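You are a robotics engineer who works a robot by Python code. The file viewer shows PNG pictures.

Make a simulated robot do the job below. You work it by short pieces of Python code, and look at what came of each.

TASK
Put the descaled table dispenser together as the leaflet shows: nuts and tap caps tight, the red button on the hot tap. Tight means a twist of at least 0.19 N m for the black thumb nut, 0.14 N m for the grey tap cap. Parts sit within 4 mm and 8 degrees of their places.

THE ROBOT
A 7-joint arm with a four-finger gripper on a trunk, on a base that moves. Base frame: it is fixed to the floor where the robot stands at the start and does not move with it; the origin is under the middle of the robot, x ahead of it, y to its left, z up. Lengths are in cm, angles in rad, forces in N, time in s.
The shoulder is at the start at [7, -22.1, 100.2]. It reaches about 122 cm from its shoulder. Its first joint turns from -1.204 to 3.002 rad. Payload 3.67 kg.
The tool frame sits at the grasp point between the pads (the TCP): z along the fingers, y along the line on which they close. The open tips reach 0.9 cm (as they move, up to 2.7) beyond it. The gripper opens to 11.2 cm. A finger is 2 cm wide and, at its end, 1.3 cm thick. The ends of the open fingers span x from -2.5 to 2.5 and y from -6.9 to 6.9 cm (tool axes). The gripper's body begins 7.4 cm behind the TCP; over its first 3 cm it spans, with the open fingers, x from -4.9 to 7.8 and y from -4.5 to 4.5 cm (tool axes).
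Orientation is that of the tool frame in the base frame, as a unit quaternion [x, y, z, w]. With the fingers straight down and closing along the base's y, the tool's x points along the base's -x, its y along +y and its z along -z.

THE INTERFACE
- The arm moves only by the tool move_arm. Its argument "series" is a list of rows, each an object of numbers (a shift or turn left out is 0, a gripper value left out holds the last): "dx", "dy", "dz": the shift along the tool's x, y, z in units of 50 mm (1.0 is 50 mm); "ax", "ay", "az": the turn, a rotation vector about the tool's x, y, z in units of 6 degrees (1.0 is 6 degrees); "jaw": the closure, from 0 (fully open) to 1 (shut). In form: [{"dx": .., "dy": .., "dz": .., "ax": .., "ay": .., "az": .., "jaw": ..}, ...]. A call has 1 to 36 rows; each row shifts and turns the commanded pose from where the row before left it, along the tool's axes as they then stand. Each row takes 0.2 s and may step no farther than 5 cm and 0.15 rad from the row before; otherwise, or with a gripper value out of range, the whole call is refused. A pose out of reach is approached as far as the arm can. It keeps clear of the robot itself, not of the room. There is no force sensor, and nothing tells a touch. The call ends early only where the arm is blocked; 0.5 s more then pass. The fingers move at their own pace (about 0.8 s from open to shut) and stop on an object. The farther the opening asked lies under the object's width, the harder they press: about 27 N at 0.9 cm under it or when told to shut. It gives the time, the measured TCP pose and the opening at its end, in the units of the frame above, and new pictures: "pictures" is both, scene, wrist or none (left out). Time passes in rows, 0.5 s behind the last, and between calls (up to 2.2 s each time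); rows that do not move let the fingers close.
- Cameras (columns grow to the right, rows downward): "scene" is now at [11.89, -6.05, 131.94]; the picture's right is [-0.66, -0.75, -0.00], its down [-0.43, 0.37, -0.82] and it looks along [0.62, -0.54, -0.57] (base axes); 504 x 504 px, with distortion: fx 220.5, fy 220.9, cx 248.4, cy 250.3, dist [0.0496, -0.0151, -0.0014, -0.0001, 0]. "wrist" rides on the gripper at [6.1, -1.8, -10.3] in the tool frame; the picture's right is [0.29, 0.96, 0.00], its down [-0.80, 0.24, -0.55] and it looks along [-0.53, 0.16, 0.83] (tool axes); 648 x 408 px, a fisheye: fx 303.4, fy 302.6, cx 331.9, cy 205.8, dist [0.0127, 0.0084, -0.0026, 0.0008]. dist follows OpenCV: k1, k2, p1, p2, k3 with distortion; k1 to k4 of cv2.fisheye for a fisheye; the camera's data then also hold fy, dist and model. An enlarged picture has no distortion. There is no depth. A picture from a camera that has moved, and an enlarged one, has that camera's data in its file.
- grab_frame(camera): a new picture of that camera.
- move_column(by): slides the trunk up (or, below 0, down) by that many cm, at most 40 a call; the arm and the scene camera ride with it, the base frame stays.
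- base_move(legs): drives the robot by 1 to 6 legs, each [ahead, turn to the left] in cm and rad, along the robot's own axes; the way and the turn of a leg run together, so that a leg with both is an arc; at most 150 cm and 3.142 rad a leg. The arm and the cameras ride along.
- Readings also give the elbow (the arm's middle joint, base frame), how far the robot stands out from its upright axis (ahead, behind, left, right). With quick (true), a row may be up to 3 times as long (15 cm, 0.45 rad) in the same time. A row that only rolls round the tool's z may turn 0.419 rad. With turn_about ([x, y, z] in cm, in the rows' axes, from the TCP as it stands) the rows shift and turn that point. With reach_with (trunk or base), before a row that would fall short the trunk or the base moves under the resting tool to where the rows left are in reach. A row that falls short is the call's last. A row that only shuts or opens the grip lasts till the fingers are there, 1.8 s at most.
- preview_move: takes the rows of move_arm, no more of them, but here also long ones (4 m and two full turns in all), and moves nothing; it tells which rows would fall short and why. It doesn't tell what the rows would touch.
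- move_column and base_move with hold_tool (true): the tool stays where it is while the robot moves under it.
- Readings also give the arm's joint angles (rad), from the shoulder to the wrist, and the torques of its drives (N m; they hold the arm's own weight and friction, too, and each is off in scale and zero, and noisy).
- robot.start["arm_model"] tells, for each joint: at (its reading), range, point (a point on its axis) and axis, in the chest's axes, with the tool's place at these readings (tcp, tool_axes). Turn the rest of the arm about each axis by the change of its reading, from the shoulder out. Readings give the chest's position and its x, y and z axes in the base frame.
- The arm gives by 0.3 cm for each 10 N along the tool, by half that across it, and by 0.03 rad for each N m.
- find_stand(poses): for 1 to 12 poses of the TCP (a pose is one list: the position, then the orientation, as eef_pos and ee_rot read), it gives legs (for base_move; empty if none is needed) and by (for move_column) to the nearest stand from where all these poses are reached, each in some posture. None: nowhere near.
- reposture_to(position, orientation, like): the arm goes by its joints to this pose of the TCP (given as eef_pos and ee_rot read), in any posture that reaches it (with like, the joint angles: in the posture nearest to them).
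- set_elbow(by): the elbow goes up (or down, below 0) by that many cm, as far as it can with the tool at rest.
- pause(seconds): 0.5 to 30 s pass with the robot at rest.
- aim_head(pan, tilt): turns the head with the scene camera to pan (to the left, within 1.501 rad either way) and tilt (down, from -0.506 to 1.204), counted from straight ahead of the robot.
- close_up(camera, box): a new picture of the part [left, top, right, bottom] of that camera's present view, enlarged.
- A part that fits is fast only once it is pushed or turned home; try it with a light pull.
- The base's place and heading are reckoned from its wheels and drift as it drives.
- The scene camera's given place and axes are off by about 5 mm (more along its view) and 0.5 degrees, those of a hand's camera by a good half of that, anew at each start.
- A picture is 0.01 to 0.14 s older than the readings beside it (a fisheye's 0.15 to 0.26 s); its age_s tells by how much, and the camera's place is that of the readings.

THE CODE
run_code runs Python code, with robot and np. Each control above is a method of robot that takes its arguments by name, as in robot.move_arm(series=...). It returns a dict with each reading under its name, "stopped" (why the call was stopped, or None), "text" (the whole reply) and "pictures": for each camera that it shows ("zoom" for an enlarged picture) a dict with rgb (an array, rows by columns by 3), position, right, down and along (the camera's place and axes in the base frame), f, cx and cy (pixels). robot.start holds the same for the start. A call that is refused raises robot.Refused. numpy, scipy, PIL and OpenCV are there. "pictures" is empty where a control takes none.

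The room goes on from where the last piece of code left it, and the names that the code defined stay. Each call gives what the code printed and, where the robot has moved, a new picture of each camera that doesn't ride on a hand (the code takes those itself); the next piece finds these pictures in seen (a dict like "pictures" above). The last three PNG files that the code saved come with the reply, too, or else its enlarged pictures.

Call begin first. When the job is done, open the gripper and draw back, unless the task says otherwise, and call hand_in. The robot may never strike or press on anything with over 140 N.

Request:
begin()

```text
The code runs in /workdir/runs/start0.
time: 0.0
eef_pos: [52.63, -11.26, 112.47]
ee_rot: [0.0, 1.0, 0.0, 0.001]
gripper_width: 11.18
joint angles: [2.96, 0.456, 0.632, 2.053, -0.501, -1.253, 0.789]
joint torques: [21.49, -7.03, 7.87, -16.3, 0.13, 0.16, -0.23]
elbow: [18.47, -42.88, 146.29]
trunk travel left (down, up): [-45.0, 39.0]
robot x, y, heading: [0.07, -0.44, 0.006]
stands out: [58.9, 28.0, 30.0, 52.4]
chest position: [-0.04, -0.12, 100.27]
chest axes: [[1.0, 0.0, -0.0001], [0.0, 1.0, 0.0004], [0.0001, -0.0004, 1.0]]
head pan, tilt: [-0.717, 0.604]
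at 0 s; pictures: scene
```

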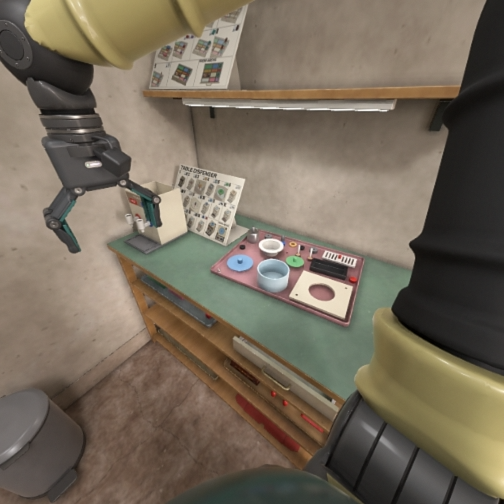

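```python
print(robot.start.keys())
print(robot.start['arm_model'])
for k,v in robot.start['pictures'].items():
    print(k,{a:b for a,b in v.items() if a!='rgb'})
from PIL import Image
r=robot.close_up(camera='scene',box=[165,155,255,245])
Image.fromarray(r['pictures']['zoom']['rgb']).save('a.png')
print({a:b for a,b in r['pictures']['zoom'].items() if a!='rgb'}, r['pictures']['zoom']['rgb'].shape)
r=robot.close_up(camera='scene',box=[205,195,375,345])
Image.fromarray(r['pictures']['zoom']['rgb']).save('b.png')
r=robot.grab_frame(camera='wrist')
Image.fromarray(r['pictures']['wrist']['rgb']).save('c.png')
print(r['text'])
```

```text
dict_keys(['stopped', 'text', 'time', 'eef_pos', 'ee_rot', 'gripper_width', 'joint angles', 'joint torques', 'elbow', 'trunk travel left (down, up)', 'robot x, y, heading', 'stands out', 'chest position', 'chest axes', 'head pan, tilt', 'pictures', 'arm_model'])
{'at': [2.96008, 0.45605, 0.63268, 2.05303, -0.50161, -1.25402, 0.78941], 'range': [[-1.15192, 2.96706], [-0.40143, 2.56563], [-2.56563, 2.56563], [0.03491, 2.51327], [-2.86234, 2.86234], [-2.00713, 2.00713], [-3.00197, 3.00197]], 'point': [[6.99, -13.58, 0.01], [6.99, -22.11, 0.02], [9.52, -28.98, 13.8], [18.49, -43.06, 46.35], [30.72, -33.22, 44.61], [52.56, -11.21, 34.43], [52.56, -11.21, 28.93]], 'axis': [[0.0, -1.0, 0.0004], [0.9836, -0.0001, -0.1805], [0.162, -0.4401, 0.8832], [-0.5175, 0.7242, 0.4558], [0.6692, 0.6745, -0.3118], [0.7101, -0.7041, 0.0011], [0.0006, -0.001, -1.0]], 'slides': [False, False, False, False, False, False, False], 'tcp': [52.57, -11.23, 12.28], 'tool_axes': [[-1.0, -0.0003, -0.0006], [-0.0003, 1.0, -0.001], [0.0006, -0.001, -1.0]]}
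scene {'position': array([ 11.89,  -6.05, 131.94]), 'right': array([-6.58e-01, -7.53e-01, -2.00e-04]), 'down': array([-0.4273,  0.3735, -0.8234]), 'along': array([ 0.6201, -0.5417, -0.5675]), 'f': 220.5, 'cx': 248.4, 'cy': 250.3, 'fy': 220.9, 'dist': array([ 0.0496, -0.0151, -0.0014, -0.0001,  0.    ]), 'model': 'radial', 'age_s': 0.068}
wrist {'position': array([ 46.53, -13.16, 122.6 ]), 'right': array([-2.889e-01,  9.574e-01, -6.000e-04]), 'down': array([0.7964, 0.2406, 0.5548]), 'along': array([ 0.5314,  0.1598, -0.832 ]), 'f': 303.4, 'cx': 331.9, 'cy': 205.8, 'fy': 302.6, 'dist': array([ 0.0127,  0.0084, -0.0026,  0.0008]), 'model': 'fisheye', 'age_s': 0.225}
{'position': array([ 11.89,  -6.05, 131.94]), 'right': array([-6.58e-01, -7.53e-01, -2.00e-04]), 'down': array([-0.4273,  0.3735, -0.8234]), 'along': array([ 0.6201, -0.5417, -0.5675]), 'f': 1243.3, 'cx': 466.9, 'cy': 532.0, 'age_s': 0.068} (504, 504, 3)
taken
at 0 s; pictures: a.png, b.png, c.png
```

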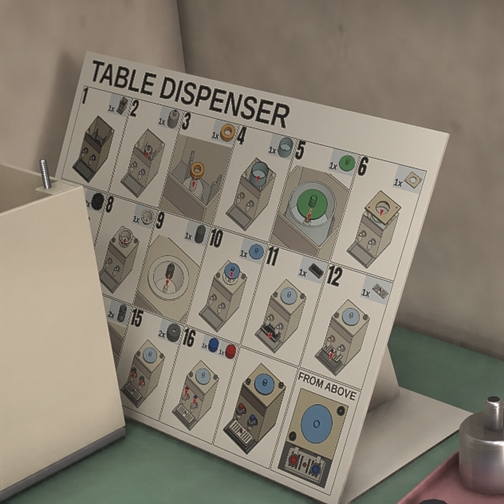

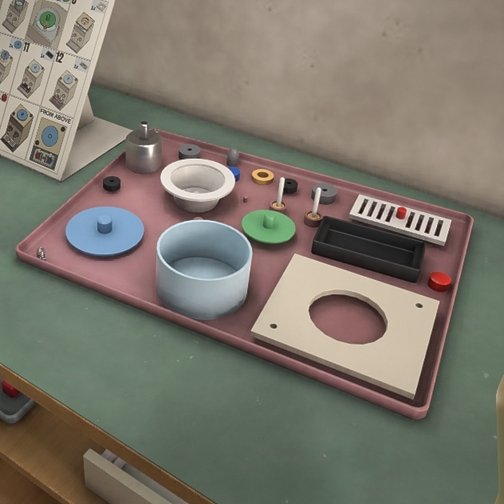

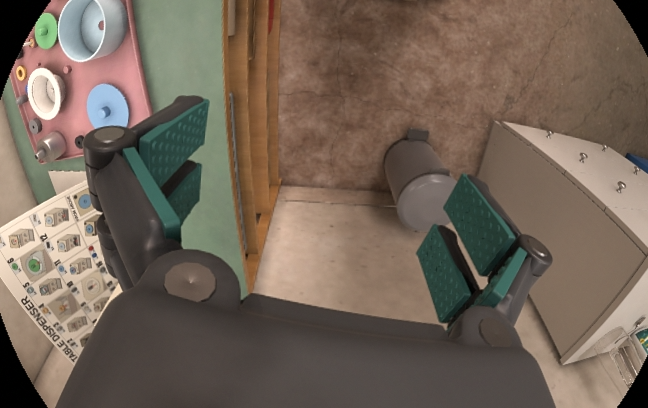

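```python
import cv2, time
from scipy.spatial.transform import Rotation as Rot
np.set_printoptions(precision=3,suppress=True,linewidth=150)
def ray(p,u,v):
    if p.get('model')=='fisheye':
        K=np.array([[p['f'],0,p['cx']],[0,p['fy'],p['cy']],[0,0,1]])
        x=(u-p['cx'])/p['f']; y=(v-p['cy'])/p['fy']; td=np.hypot(x,y); th=td
        k=p['dist']
        for i in range(20):
            th=td/(1+k[0]*th**2+k[1]*th**4+k[2]*th**6+k[3]*th**8)
        d=np.array([x/max(td,1e-9)*np.sin(th),y/max(td,1e-9)*np.sin(th),np.cos(th)])
    elif p.get('model')=='radial':
        K=np.array([[p['f'],0,p['cx']],[0,p['fy'],p['cy']],[0,0,1]])
        x,y=cv2.undistortPoints(np.array([[[u,v]]],float),K,np.array(p['dist'],float))[0,0]
        d=np.array([x,y,1])
    else:
        d=np.array([(u-p['cx'])/p['f'],(v-p['cy'])/p.get('fy',p['f']),1])
    w=d[0]*p['right']+d[1]*p['down']+d[2]*p['along']
    return w/np.linalg.norm(w)
def onz(p,u,v,z):
    d=ray(p,u,v); o=p['position']; return o+d*(z-o[2])/d[2]
def proj(p,X):
    X=np.asarray(X,float)-p['position']
    x,y,z=X@p['right'],X@p['down'],X@p['along']
    if p.get('model')=='fisheye':
        r=np.hypot(x,y); th=np.arctan2(r,z); k=p['dist']
        td=th*(1+k[0]*th**2+k[1]*th**4+k[2]*th**6+k[3]*th**8)
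        return np.array([p['cx']+p['f']*td*x/r,p['cy']+p['fy']*td*y/r])
    x/=z;y/=z
    if p.get('model')=='radial':
        k=p['dist'];r2=x*x+y*y;s=1+k[0]*r2+k[1]*r2**2+k[4]*r2**3
        x,y=x*s+2*k[2]*x*y+k[3]*(r2+2*x*x),y*s+k[2]*(r2+2*y*y)+2*k[3]*x*y
    return np.array([p['cx']+p['f']*x,p['cy']+p.get('fy',p['f'])*y])
def tri(obs):
    A=np.zeros((3,3));b=np.zeros(3)
    for p,u,v in obs:
        d=ray(p,u,v);M=np.eye(3)-np.outer(d,d);A+=M;b+=M@p['position']
    X=np.linalg.solve(A,b)
    res=[np.linalg.norm(np.cross(X-p['position'],ray(p,u,v))) for p,u,v in obs]
    return X,np.array(res)
def save(p,name,s=1):
    im=Image.fromarray(p['rgb'] if isinstance(p,dict) else p)
    if s!=1: im=im.resize((int(im.width*s),int(im.height*s)),Image.LANCZOS)
    im.save(name)
def zoom(cam,box,name=None,s=1):
    p=robot.close_up(camera=cam,box=[int(round(b)) for b in box])['pictures']['zoom']
    if name: save(p,name,s)
    return p
def grab(cam,name=None,s=1):
    p=robot.grab_frame(camera=cam)['pictures'][cam]
    if name: save(p,name,s)
    return p
S0=robot.start['pictures']['scene']; W0=robot.start['pictures']['wrist']
print(tri([(S0,239.5,258),(W0,110,112)]))
print(tri([(S0,254,229),(W0,38,152)]))
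zoom('scene',[105,170,195,260],'a.png',1.5)
zoom('scene',[135,0,255,110],'b.png',1.5)
zoom('scene',[170,160,250,245],'c.png',2)
```

```text
(array([ 66.771, -48.281,  79.514]), array([1.223, 1.223]))
(array([ 77.231, -66.371,  82.145]), array([0.352, 0.352]))
at 0 s; pictures: a.png, b.png, c.png
```

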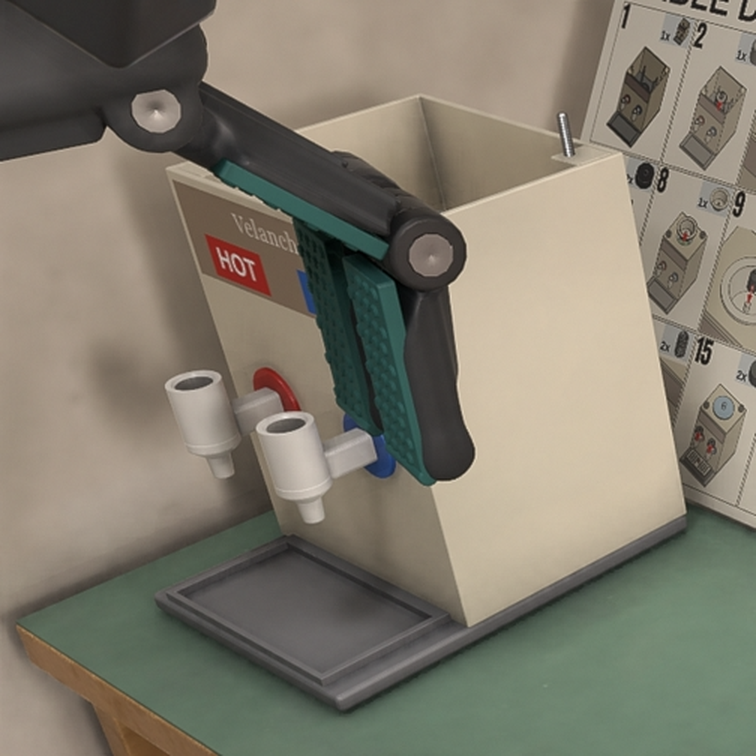

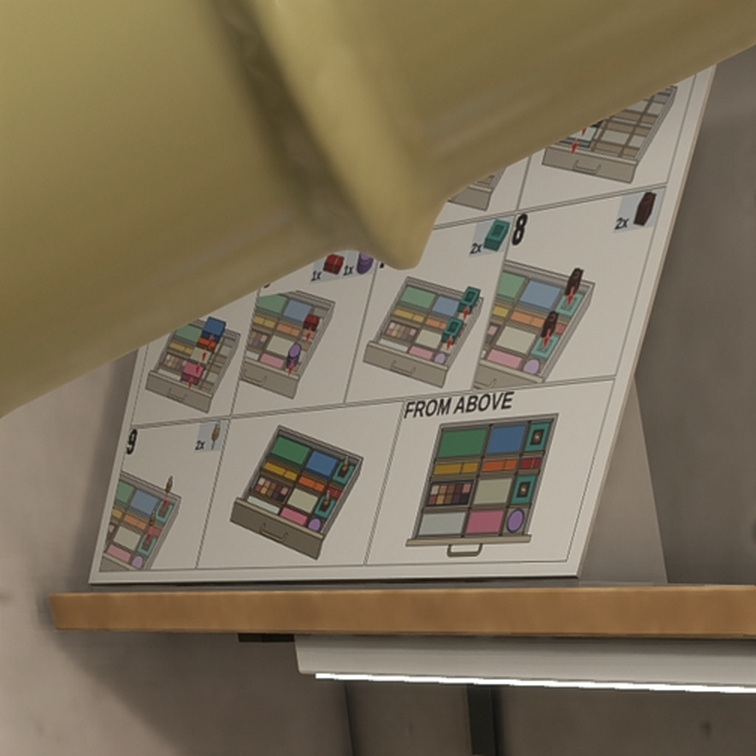

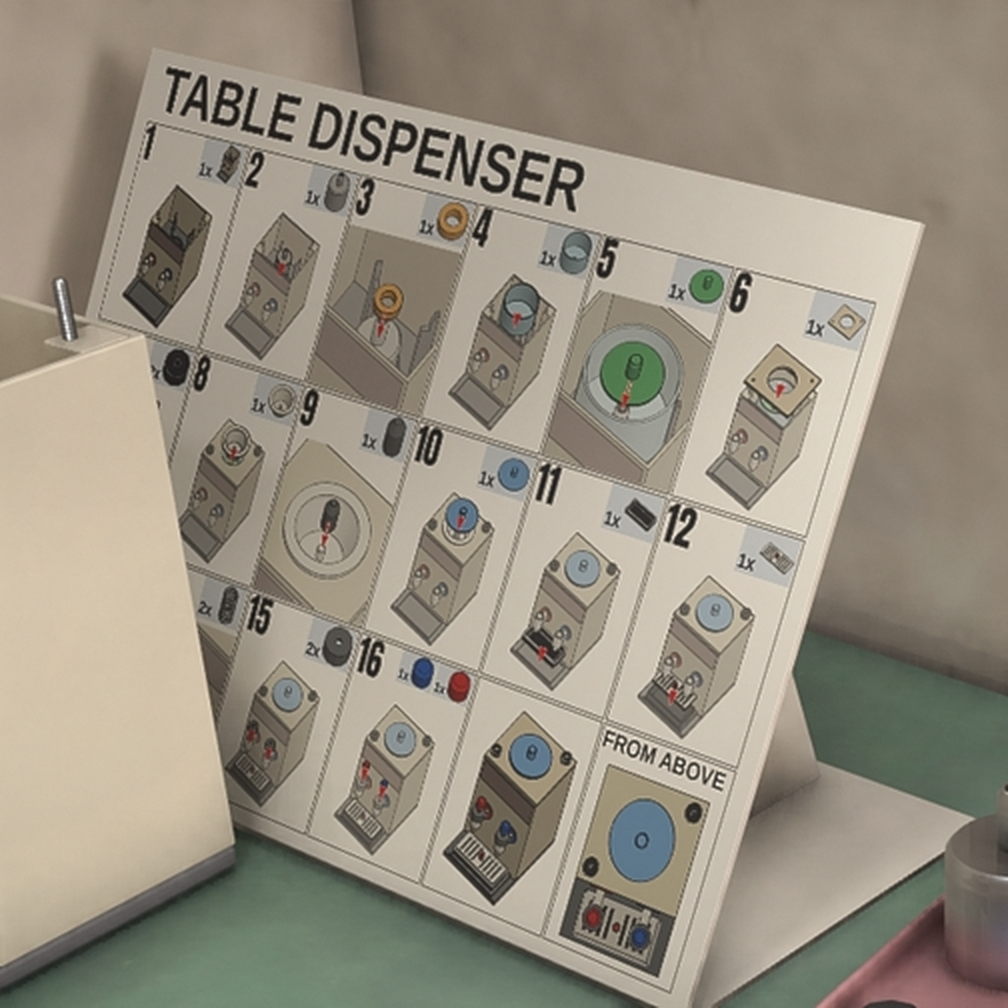

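```python
for z in (76,78):
  print('z',z)
  for n,(u,v) in dict(benchcorner=(108,243),benchfront=(340,398),tray1=(211,268),tray2=(348,325),tray3=(364,256),dispfrontL=(124,241),dispfrontR=(146,255),dispback=(187,233),leafR=(225,245),wall=(400,267)).items():
    print(n,onz(S0,u,v,z))
ims=[]
for pan,tilt in [(0,0.7),(0.9,0.7),(-1.45,0.8)]:
    r=robot.aim_head(pan=pan,tilt=tilt); ims.append(r['pictures']['scene']['rgb'])
save(np.hstack(ims),'a.png')
r=robot.aim_head(pan=-0.6,tilt=0.6)
```

```text
z 76
benchcorner [119.986 -14.567  76.   ]
benchfront [ 15.57  -36.533  76.   ]
tray1 [ 73.478 -39.989  76.   ]
tray2 [ 24.09  -56.005  76.   ]
tray3 [ 37.364 -93.642  76.   ]
dispfrontL [117.117 -20.538  76.   ]
dispfrontR [ 99.247 -23.976  76.   ]
dispback [104.782 -46.283  76.   ]
leafR [ 83.391 -54.131  76.   ]
wall [ 24.717 -96.882  76.   ]
z 78
benchcorner [116.121 -14.263  78.   ]
benchfront [ 15.439 -35.444  78.   ]
tray1 [ 71.276 -38.776  78.   ]
tray2 [ 23.654 -54.219  78.   ]
tray3 [ 36.454 -90.511  78.   ]
dispfrontL [113.355 -20.02   78.   ]
dispfrontR [ 96.124 -23.335  78.   ]
dispback [101.461 -44.845  78.   ]
leafR [ 80.835 -52.412  78.   ]
wall [ 24.258 -93.635  78.   ]
at 7 s; pictures: scene, a.png
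```

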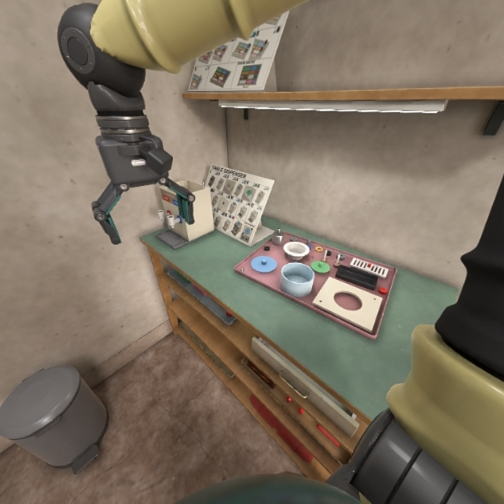

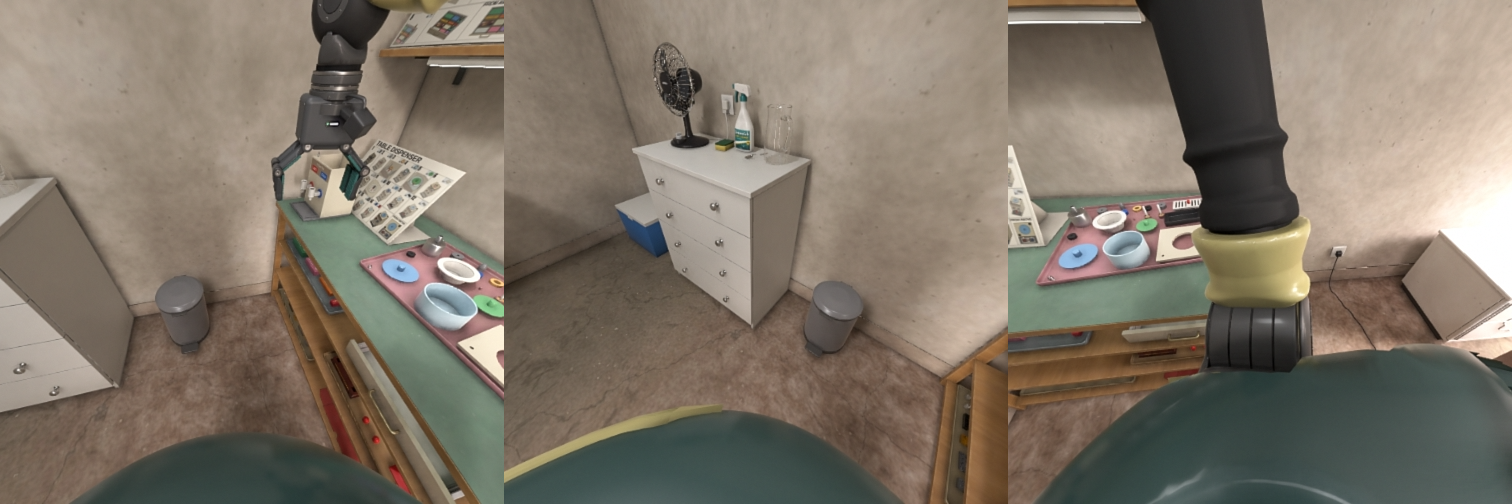

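```python
r=robot.aim_head(pan=0,tilt=0.7); P1=r['pictures']['scene']
for n,(u,v) in dict(binpedal=(190,352),binR=(210,335),wallfloor=(272,291),wallfloor2=(135,315),dresser=(116,387),benchleg=(274,308),benchfloor=(335,465)).items():
    print(n,onz(P1,u,v,0))
r=robot.aim_head(pan=-0.75,tilt=0.45); P2=r['pictures']['scene']
r=robot.move_column(by=12); print(r['text'])
P3=grab('scene')
save(np.hstack([P2['rgb'],P3['rgb']]),'a.png',2)
```

```text
binpedal [75.845 34.525  0.   ]
binR [86.367 24.17   0.   ]
wallfloor [121.435 -17.876   0.   ]
wallfloor2 [101.23   76.689   0.   ]
dresser [58.152 69.29   0.   ]
benchleg [106.319 -18.016   0.   ]
benchfloor [ 28.728 -36.535   0.   ]
time: 12.2
eef_pos: [52.71, -11.37, 124.47]
ee_rot: [0.0, 1.0, 0.0, 0.001]
gripper_width: 11.18
joint angles: [2.96, 0.457, 0.632, 2.053, -0.501, -1.255, 0.789]
joint torques: [22.14, -6.95, 8.32, -16.6, 0.18, 0.1, -0.29]
elbow: [18.32, -43.02, 158.5]
trunk travel left (down, up): [-57.0, 27.0]
robot x, y, heading: [0.07, -0.44, 0.006]
stands out: [59.0, 28.0, 30.0, 52.4]
chest position: [0.07, -0.12, 112.1]
chest axes: [[1.0, 0.0, -0.0002], [0.0, 1.0, 0.0006], [0.0002, -0.0006, 1.0]]
head pan, tilt: [-0.75, 0.45]
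at 12 s; pictures: scene
```

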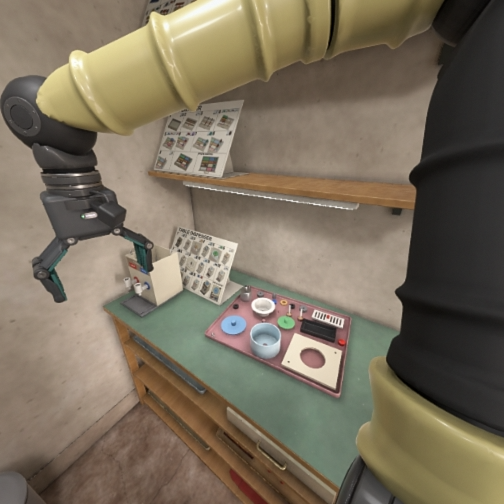

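View /workdir/runs/start0/a.png

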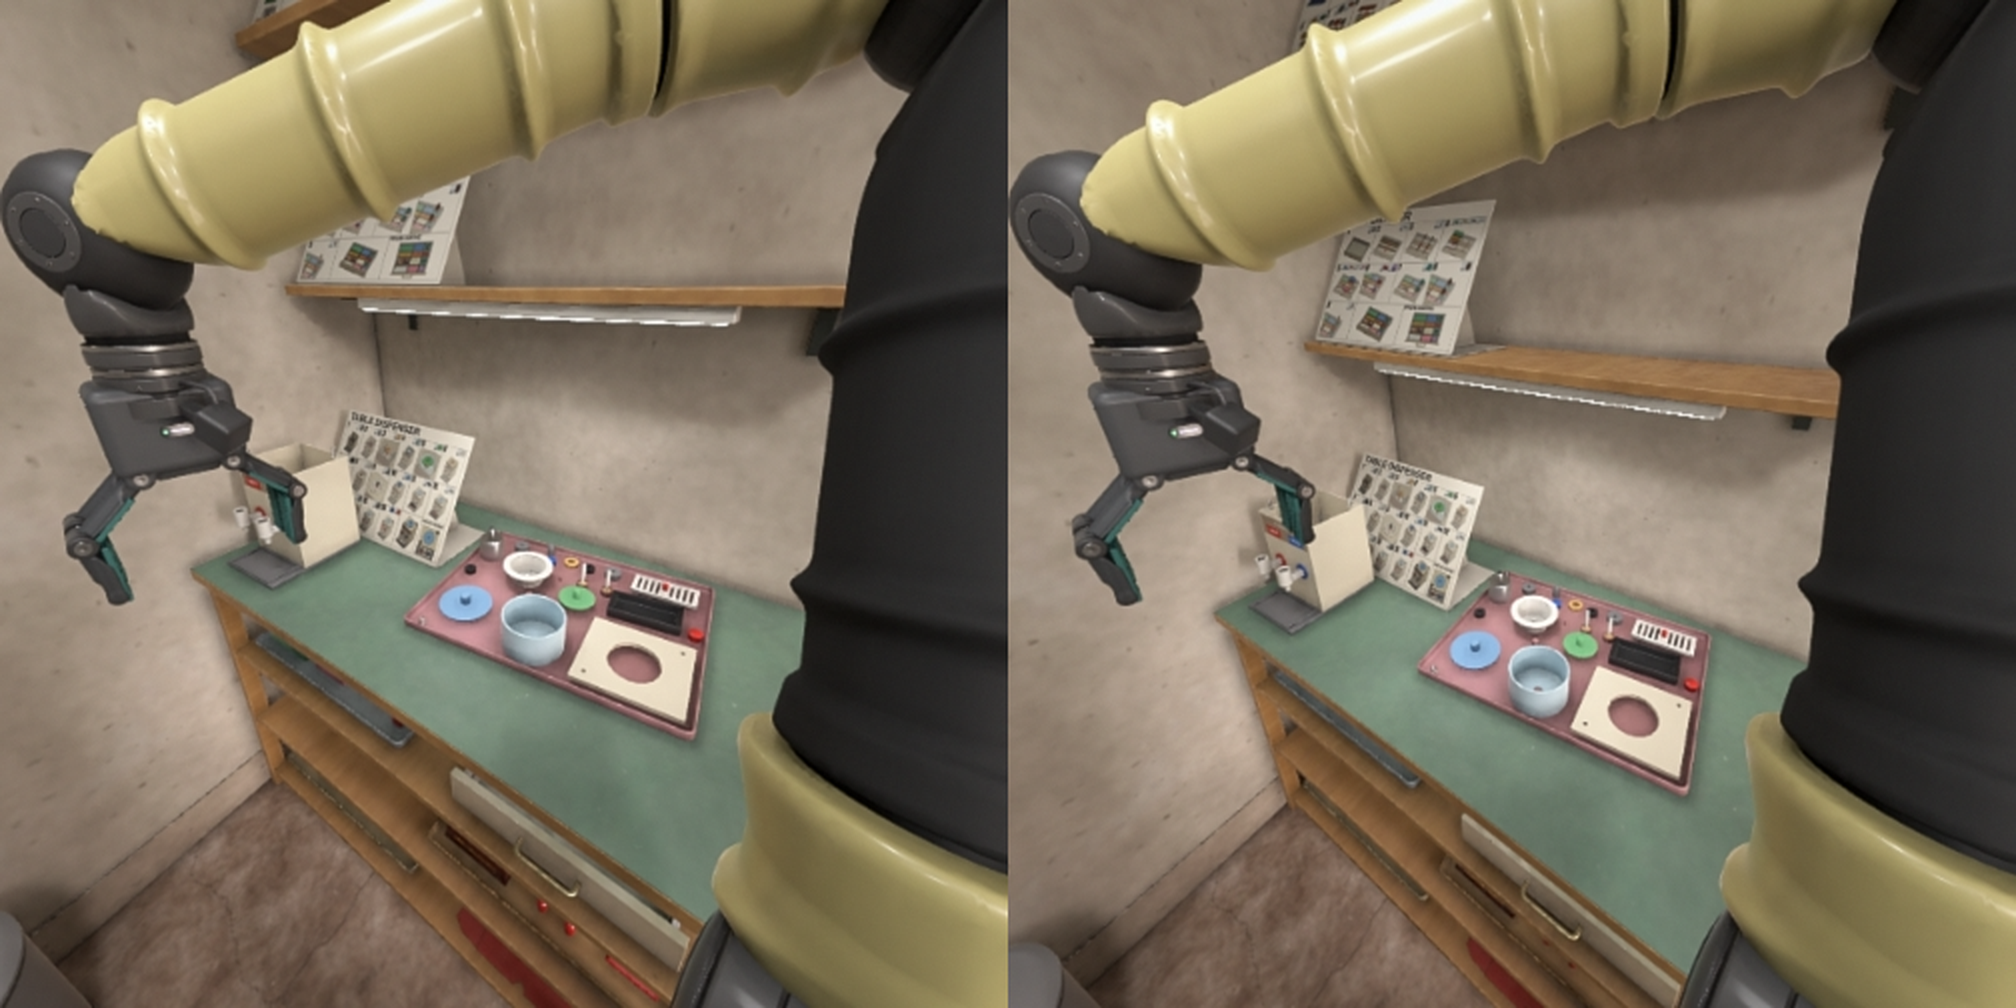

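```python
def t2(a,b): return tri([(P2,a[0]/2,a[1]/2),(P3,(b[0]-1008)/2,b[1]/2)])
pts=dict(shelfL=((287,287),(1305,342)),lampL=((360,305),(1375,368)),lampR=((738,318),(1724,412)),benchC=((192,571),(1216,613)),tray1=((404,622),(1419,667)),tray2=((694,740),(1688,795)),tray3=((714,588),(1711,634)),leafTR=((476,435),(1484,484)),leafBR=((440,566),(1446,609)),dispBR=((349,457),(1363,503)),drawer=((452,769),(1464,815)))
ang=np.radians(11.8); U=np.array([np.cos(ang),np.sin(ang),0]); V=np.array([-np.sin(ang),np.cos(ang),0])
for k,(a,b) in pts.items():
    X,res=t2(a,b); print(k,X,res,'uv',X@U,X@V)
AM=robot.start['arm_model']
def fk(q,all=False):
    # chest frame
    T=np.eye(4); pts=[]
    for i in range(7):
        p=np.array(AM['point'][i]); a=np.array(AM['axis'][i]); a=a/np.linalg.norm(a)
        pts.append((T@np.r_[p,1])[:3])
        R=Rot.from_rotvec(a*(q[i]-AM['at'][i])).as_matrix()
        M=np.eye(4);M[:3,:3]=R;M[:3,3]=p-R@p
        T=T@M
    tcp=(T@np.r_[AM['tcp'],1])[:3]; R=T[:3,:3]@np.array(AM['tool_axes']).T
    return (tcp,R,np.array(pts)) if all else (tcp,R)
P=np.array(AM['point']); print(np.linalg.norm(np.diff(P,axis=0),axis=1), np.linalg.norm(P[3]-P[1]),np.linalg.norm(P[5]-P[3]))
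```

```text
shelfL [130.185 -49.927 132.281] [0.076 0.076] uv 117.2243868354453 -75.49399660502058
lampL [101.15  -52.581 129.491] [0.107 0.107] uv 88.25996212752372 -72.15513276024888
lampR [ 35.958 -70.74  129.235] [0.008 0.008] uv 20.73246146215715 -76.59810412966866
benchC [119.597 -13.908  75.303] [0.102 0.102] uv 114.22543420846507 -38.070739927759725
tray1 [ 73.74  -39.646  74.197] [0.212 0.212] uv 64.0738366617296 -53.88748039006668
tray2 [ 23.566 -54.584  76.721] [0.055 0.055] uv 11.90619528501711 -58.24974074629157
tray3 [ 35.613 -88.745  78.134] [0.076 0.076] uv 16.71234083050833 -94.15232311706144
leafTR [ 85.05  -68.246 103.367] [0.111 0.111] uv 69.29665910851357 -84.19606396121108
leafBR [ 80.652 -52.711  77.697] [0.541 0.541] uv 68.16807103214784 -68.0896467335061
dispBR [107.4   -48.043  97.135] [0.125 0.125] uv 95.3055198528182 -68.99084017327908
drawer [ 49.944 -32.392  64.028] [0.104 0.104] uv 42.264082480167616 -41.921068817994644
[ 8.53  15.604 36.582 15.793 32.635  5.5  ] 52.130810467515275 48.13807017320076
at 12 s; pictures: none, as the robot has not moved
```

```python
ST={}
def upd(r):
    if 'eef_pos' in r:
        ST['p']=np.array(r['eef_pos'],float); ST['R']=Rot.from_quat(r['ee_rot']).as_matrix()
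        ST['w']=r['gripper_width']; ST['q']=np.array(r['joint angles']); ST['tq']=np.array(r['joint torques']); ST['r']=r
    if r.get('stopped'): print('STOPPED:',r['stopped'])
    return r
upd(r)
def Rdown(yaw,tilt=0.0,tilty=0.0):
    # yaw (deg): base direction of the tool's -x (the way the wrist camera looks). tilt>0: fingers swing toward the tool's -x
    R0=np.array([[-1,0,0],[0,1,0],[0,0,-1.]])
    return Rot.from_euler('z',yaw,degrees=True).as_matrix()@R0@Rot.from_euler('y',-tilt,degrees=True).as_matrix()@Rot.from_euler('x',tilty,degrees=True).as_matrix()
def yawof(R=None):
    R=ST['R'] if R is None else R
    return np.degrees(np.arctan2(-R[0,1],R[1,1]))
def mkrows(p0,R0,p1,R1,step=3.0,rstep=0.12,n=None):
    rv=Rot.from_matrix(R0.T@R1).as_rotvec()
    if n is None: n=max(1,int(np.ceil(np.linalg.norm(p1-p0)/step-1e-6)),int(np.ceil(np.linalg.norm(rv)/rstep-1e-6)))
    rows=[];R=R0.copy()
    for i in range(n):
        d=R.T@((p1-p0)/n)/5.0; a=np.degrees(rv/n)/6
        rows.append(dict(dx=float(d[0]),dy=float(d[1]),dz=float(d[2]),ax=float(a[0]),ay=float(a[1]),az=float(a[2])))
        R=R@Rot.from_rotvec(rv/n).as_matrix()
    return rows
def state():
    r=ST['r']; R=ST['R']
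    print('t',r['time'],'p',ST['p'],'yaw %.2f'%yawof(),'zaxis',R[:,2],'w',ST['w'],'\n  q',ST['q'],'tq',ST['tq'],'elbow',r['elbow'],'chest',r['chest position'])
def jaw(j,n=1):
    return upd(robot.move_arm(series=[{'jaw':float(j)}]*n))
r=jaw(1); state()
W=grab('wrist','a.png',2)
r=robot.aim_head(pan=0,tilt=0.3); upd(r)
S=r['pictures']['scene']; c=proj(S,ST['p']+[0,0,6]); 
zoom('scene',[c[0]-70,c[1]-70,c[0]+70,c[1]+70],'b.png',1.5)
```

```text
t 13.3 p [ 52.61 -11.33 124.6 ] yaw 0.00 zaxis [ 0.002  0.002 -1.   ] w 0.0 
  q [ 2.96   0.456  0.632  2.053 -0.499 -1.255  0.789] tq [ 21.84  -7.53   7.95 -16.48   0.06   0.13  -0.24] elbow [18.32, -43.02, 158.5] chest [0.06, -0.09, 112.11]
at 15 s; pictures: scene, a.png, b.png
```

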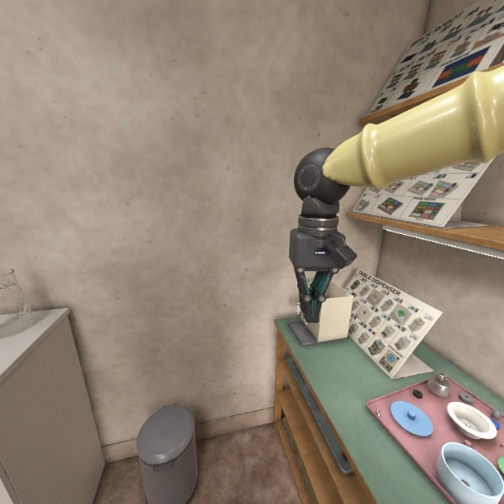

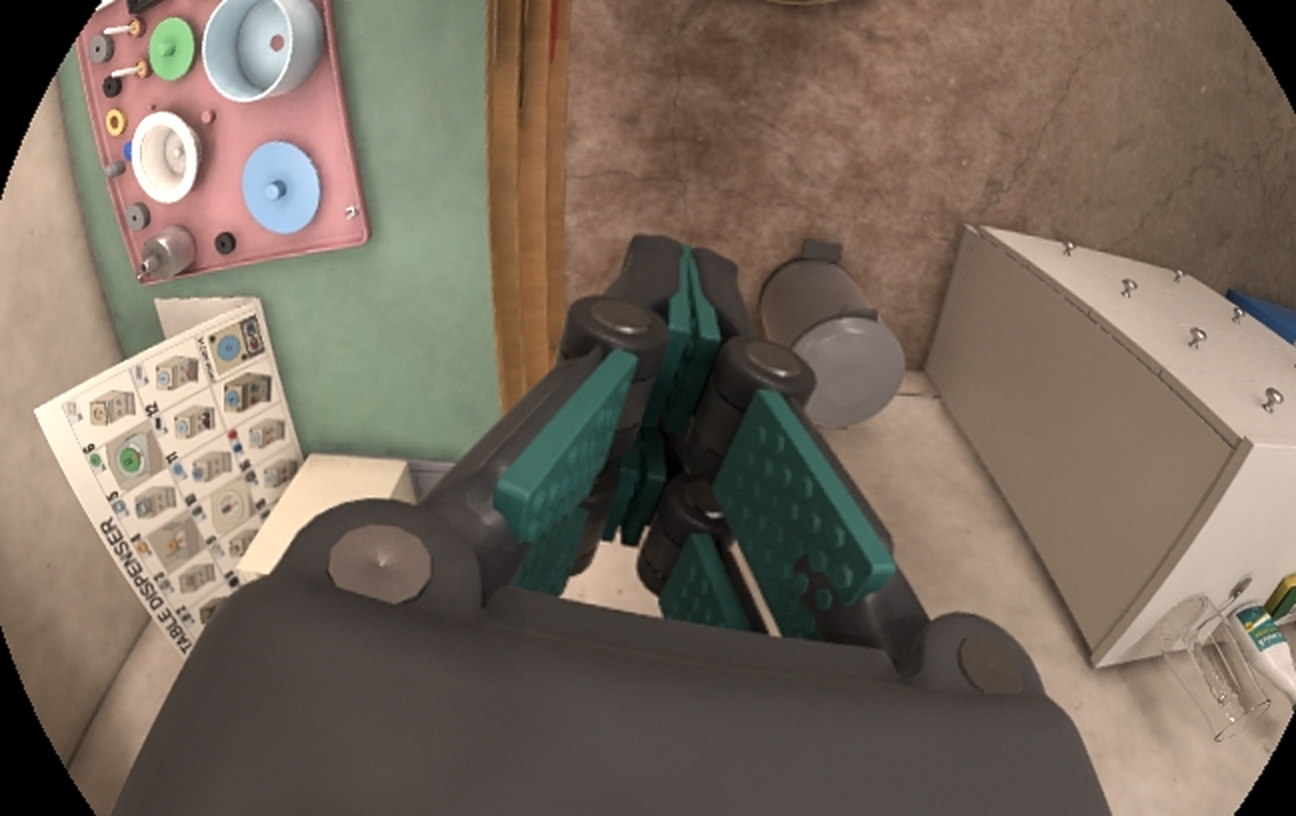

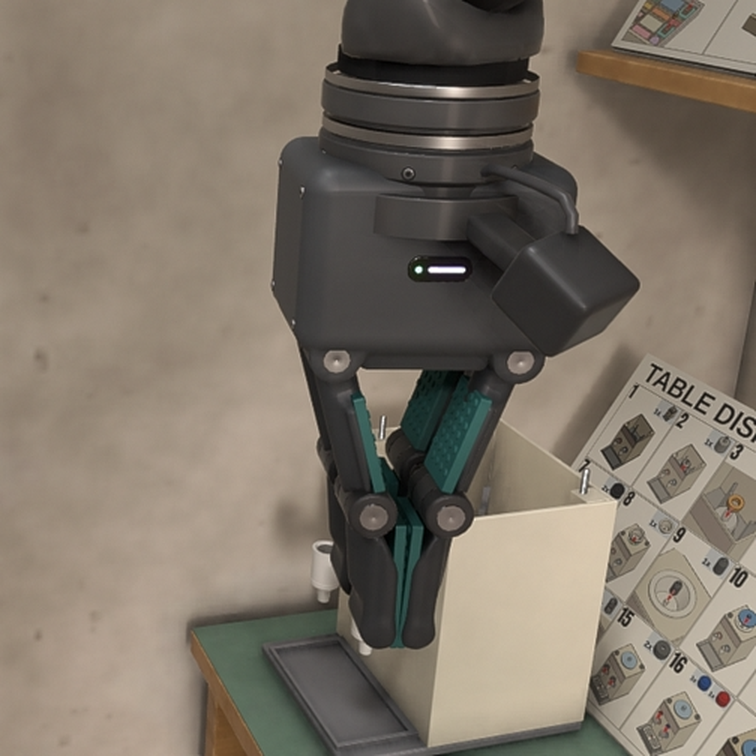

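```python
def runrows(rows,**kw):
    r=None
    for i in range(0,len(rows),36):
        r=upd(robot.move_arm(series=rows[i:i+36],**kw))
        if r.get('stopped'): break
    return r
def goto(p=None,R=None,step=3.0,rstep=0.12,n=None,j=None,fix=0):
    p1=ST['p'].copy() if p is None else np.array(p,float); R1=ST['R'] if R is None else R
    rows=mkrows(ST['p'],ST['R'],p1,R1,step,rstep,n)
    if j is not None:
        for x in rows: x['jaw']=float(j)
    r=runrows(rows)
    return r
goto([52,-6,132],Rdown(90)); state()
ims=[]
S=grab('scene'); c=proj(S,ST['p']+[0,0,4]); 
Z1=zoom('scene',[c[0]-55,c[1]-55,c[0]+55,c[1]+55]); G1=(Z1,ST['p'].copy(),ST['R'].copy())
W=grab('wrist','b.png')
goto([52,-6,132],Rdown(0),j=0.8); state()
Z2=zoom('scene',[c[0]-55,c[1]-55,c[0]+55,c[1]+55]); G2=(Z2,ST['p'].copy(),ST['R'].copy())
jaw(0.5); print(ST['w'])
Z3=zoom('scene',[c[0]-55,c[1]-55,c[0]+55,c[1]+55]); G3=(Z3,ST['p'].copy(),ST['R'].copy())
save(np.hstack([Z1['rgb'],Z2['rgb'],Z3['rgb']]),'a.png')
```

```text
t 18.1 p [ 51.99  -5.8  131.86] yaw 90.16 zaxis [ 0.001 -0.004 -1.   ] w 0.0 
  q [ 2.564  0.616  1.267  1.916 -0.73  -1.623 -0.382] tq [ 28.98  -6.22  11.97 -14.17   0.12   0.08  -0.23] elbow [31.95, -49.27, 148.99] chest [0.0, -0.02, 112.27]
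t 22.3 p [ 51.91  -6.   132.01] yaw -0.23 zaxis [-0.004  0.002 -1.   ] w 2.21 
  q [ 2.726  0.562  1.066  1.913 -0.627 -1.529  1.073] tq [ 26.74  -7.04   9.08 -15.24   0.36   0.3   -0.45] elbow [27.18, -47.39, 153.03] chest [0.11, -0.08, 112.19]
5.6
at 24 s; pictures: scene, b.png, a.png
```

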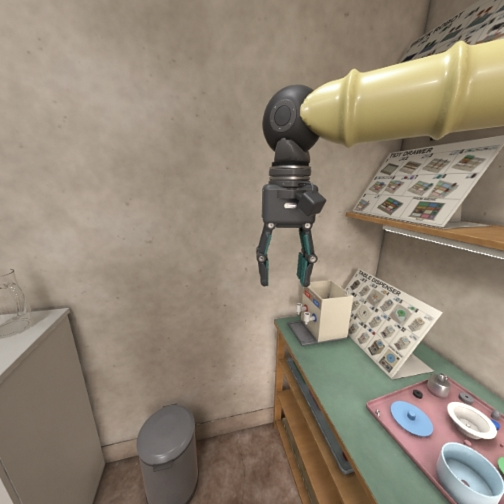

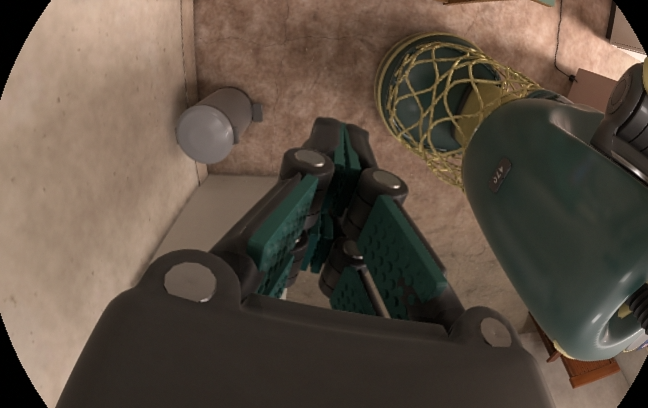

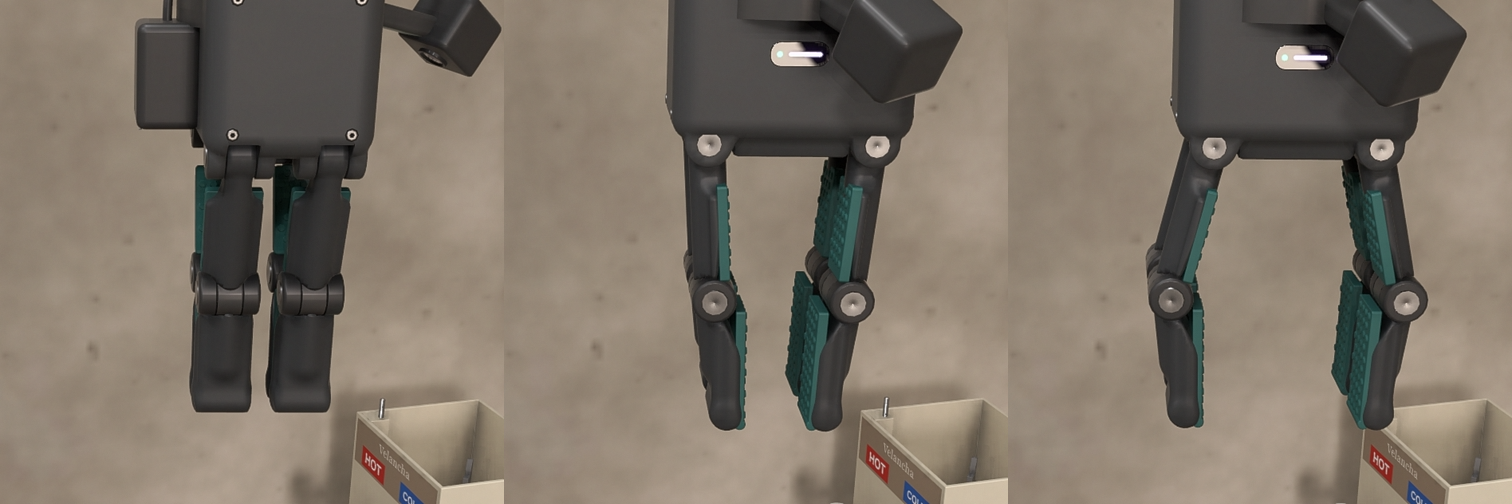

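```python
jaw(0)
r=upd(robot.base_move(legs=[[0,0.245],[30,0],[21,-0.1],[0,-0.66]])); print(r['text'])
r=upd(robot.aim_head(pan=-0.45,tilt=0.75))
```

```text
time: 30.5
eef_pos: [92.12, -18.93, 132.02]
ee_rot: [0.256, 0.967, 0.002, -0.003]
gripper_width: 11.17
joint angles: [2.724, 0.564, 1.065, 1.913, -0.627, -1.527, 1.073]
joint torques: [26.08, -6.79, 10.73, -15.71, 0.05, 0.06, -0.23]
elbow: [50.46, -42.7, 152.93]
trunk travel left (down, up): [-57.0, 27.0]
robot x, y, heading: [49.6, 11.92, -0.516]
stands out: [57.8, 28.0, 30.0, 56.3]
chest position: [49.78, 11.94, 112.23]
chest axes: [[0.8703, -0.4924, -0.0003], [0.4924, 0.8703, 0.0], [0.0002, -0.0001, 1.0]]
head pan, tilt: [-0.002, 0.3]
at 32 s; pictures: scene
```

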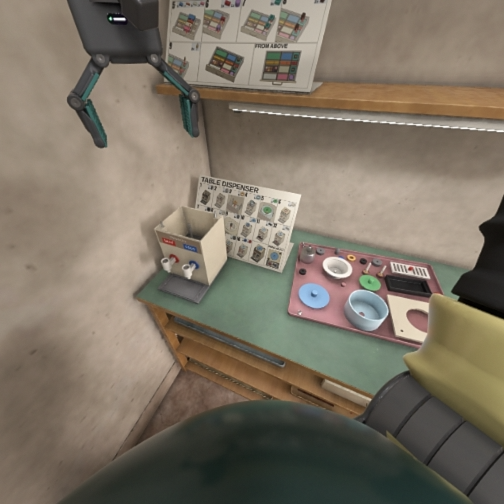

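```python
S1=grab('scene')
SZ_disp=zoom('scene',[140,200,245,305],'a.png',2)
SZ_leaf=zoom('scene',[195,170,305,280],'b.png',2)
SZ_tray=zoom('scene',[285,220,435,370],'c.png',2)
for n,(u,v) in dict(benchcorner=(135,295),tray1=(288,314),tray4=(301,242),dispFL=(160,288),dispFR=(198,304),leafBR=(281,271)).items():
    print(n,onz(S1,u,v,76))
```

```text
benchcorner [119.947 -13.621  76.   ]
tray1 [ 70.949 -38.122  76.   ]
tray4 [ 83.196 -74.764  76.   ]
dispFL [115.152 -20.686  76.   ]
dispFR [ 98.649 -23.639  76.   ]
leafBR [ 82.157 -53.816  76.   ]
at 32 s; pictures: a.png, b.png, c.png
```

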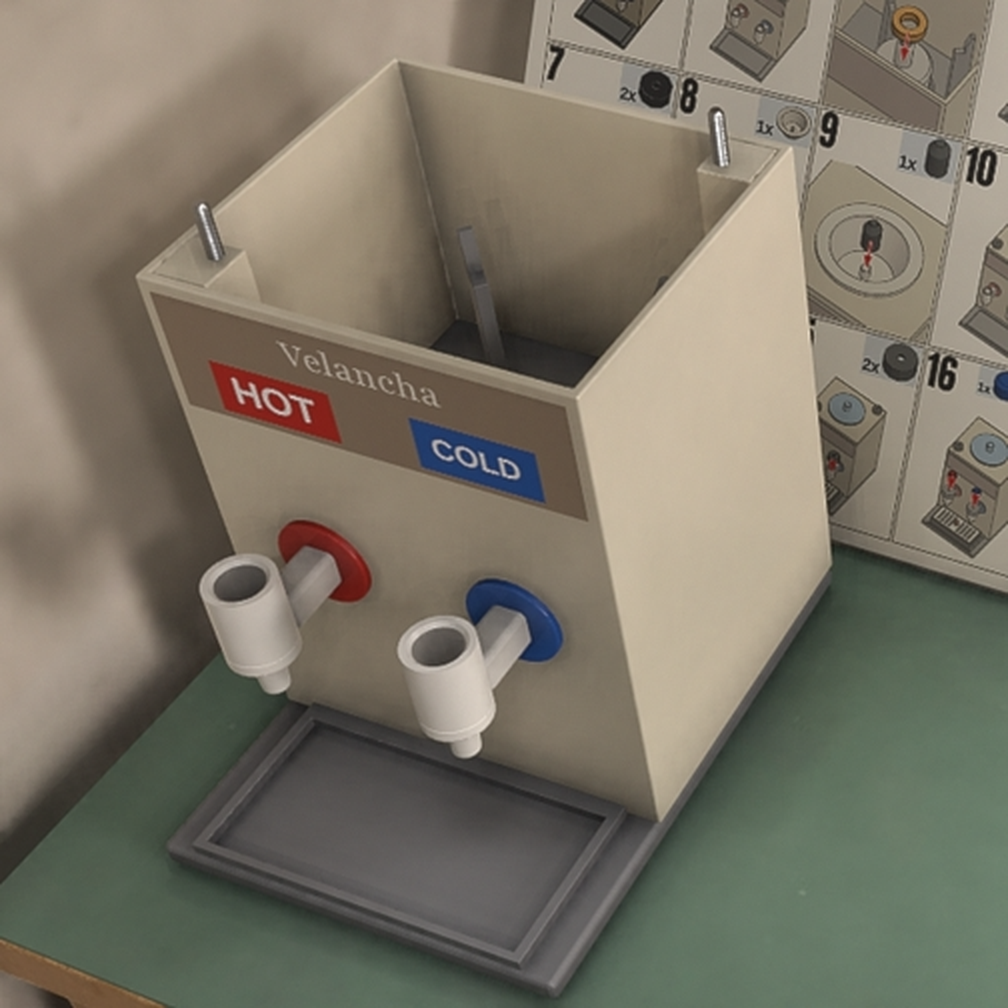

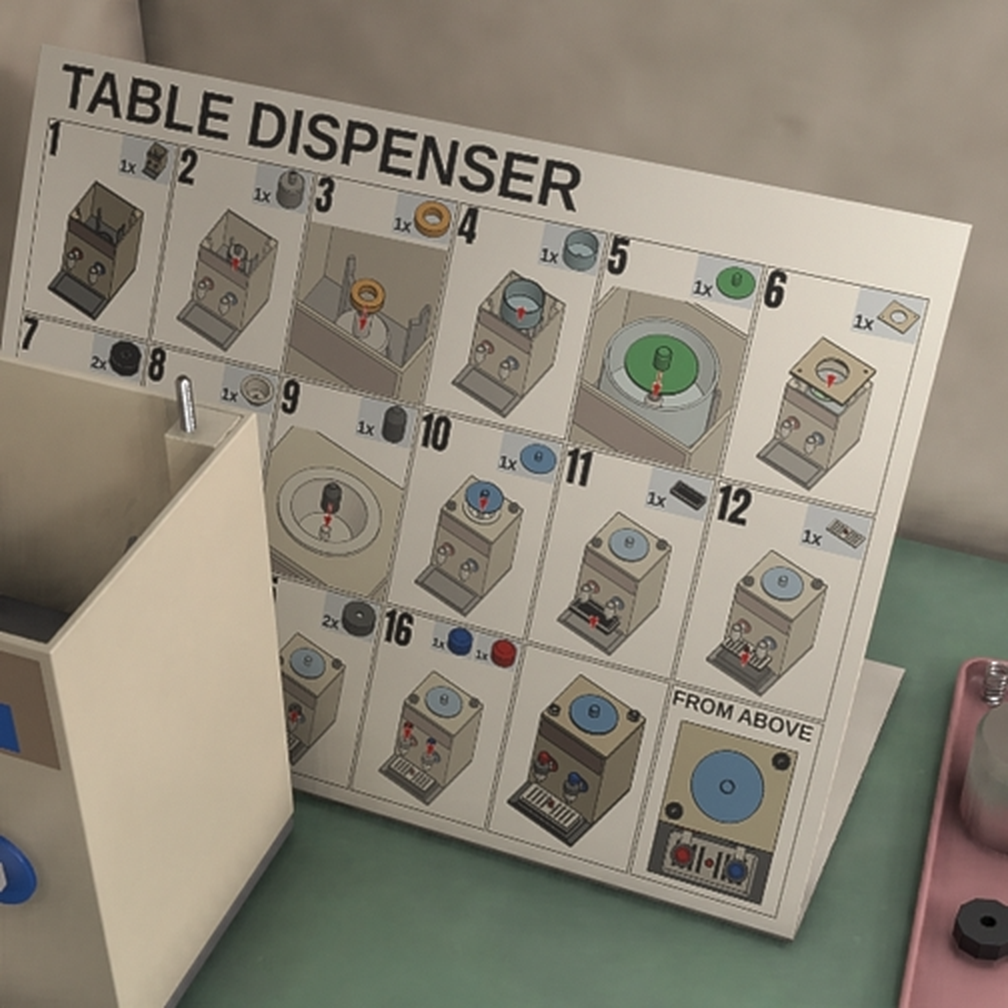

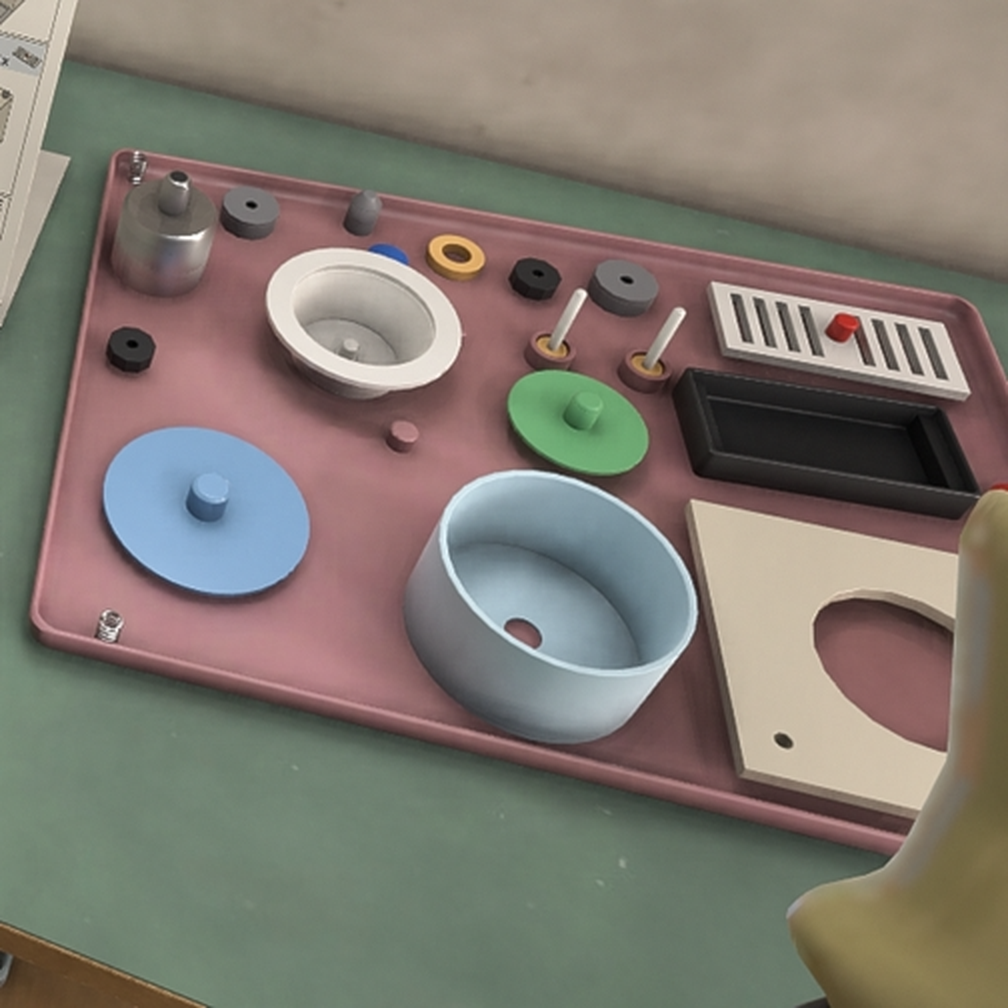

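```python
def armpts():
    r=ST['r']; C=np.array(r['chest axes']).T; c=np.array(r['chest position'])
    tcp,R,P=fk(ST['q'],True)
    return (C@P.T).T+c, C@tcp+c
def clear():
    P,t=armpts(); seg=np.vstack([np.linspace(P[1],P[3],20),np.linspace(P[3],P[5],25)])
    v=seg@V; u=seg@U; z=seg[:,2]
    d=np.hypot(np.maximum(v+73,0),np.maximum(127.5-z,0))
    print('  axis->shelf %.1f  axis->farwall %.1f backwall %.1f minz %.1f'%(d.min(),(119-u).min(),(v+98).min(),z.min()),'fk err',t-ST['p'])
r=upd(robot.move_column(by=-8)); state(); clear()
rows=mkrows(ST['p'],ST['R'],np.array([98,-42,113.]),Rdown(-78,10))
print(robot.preview_move(series=rows)['text'])
goto([98,-42,113.],Rdown(-78,10)); state(); clear()
W=grab('wrist','a.png',2)
```

```text
t 33.3 p [ 92.02 -18.91 123.99] yaw -29.66 zaxis [-0.003  0.005 -1.   ] w 11.17 
  q [ 2.724  0.564  1.065  1.913 -0.628 -1.527  1.072] tq [ 25.28  -6.71  10.31 -15.46   0.02   0.22  -0.21] elbow [50.19, -42.62, 145.21] chest [49.9, 11.92, 104.28]
  axis->shelf 21.1  axis->farwall 32.5 backwall 46.1 minz 104.3 fk err [0.28  0.014 0.11 ]
every row is in reach
t 35.7 p [ 98.14 -42.09 113.07] yaw -78.03 zaxis [ 0.035 -0.172 -0.984] w 11.17 
  q [ 2.698  0.59   0.658  1.834 -0.925 -1.346  1.6  ] tq [ 31.53 -12.69  12.08 -14.3   -0.27   0.21  -0.2 ] elbow [50.47, -44.98, 143.23] chest [49.89, 11.93, 104.29]
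  axis->shelf 15.7  axis->farwall 31.2 backwall 40.7 minz 104.3 fk err [0.24  0.128 0.1  ]
at 36 s; pictures: scene, a.png
```

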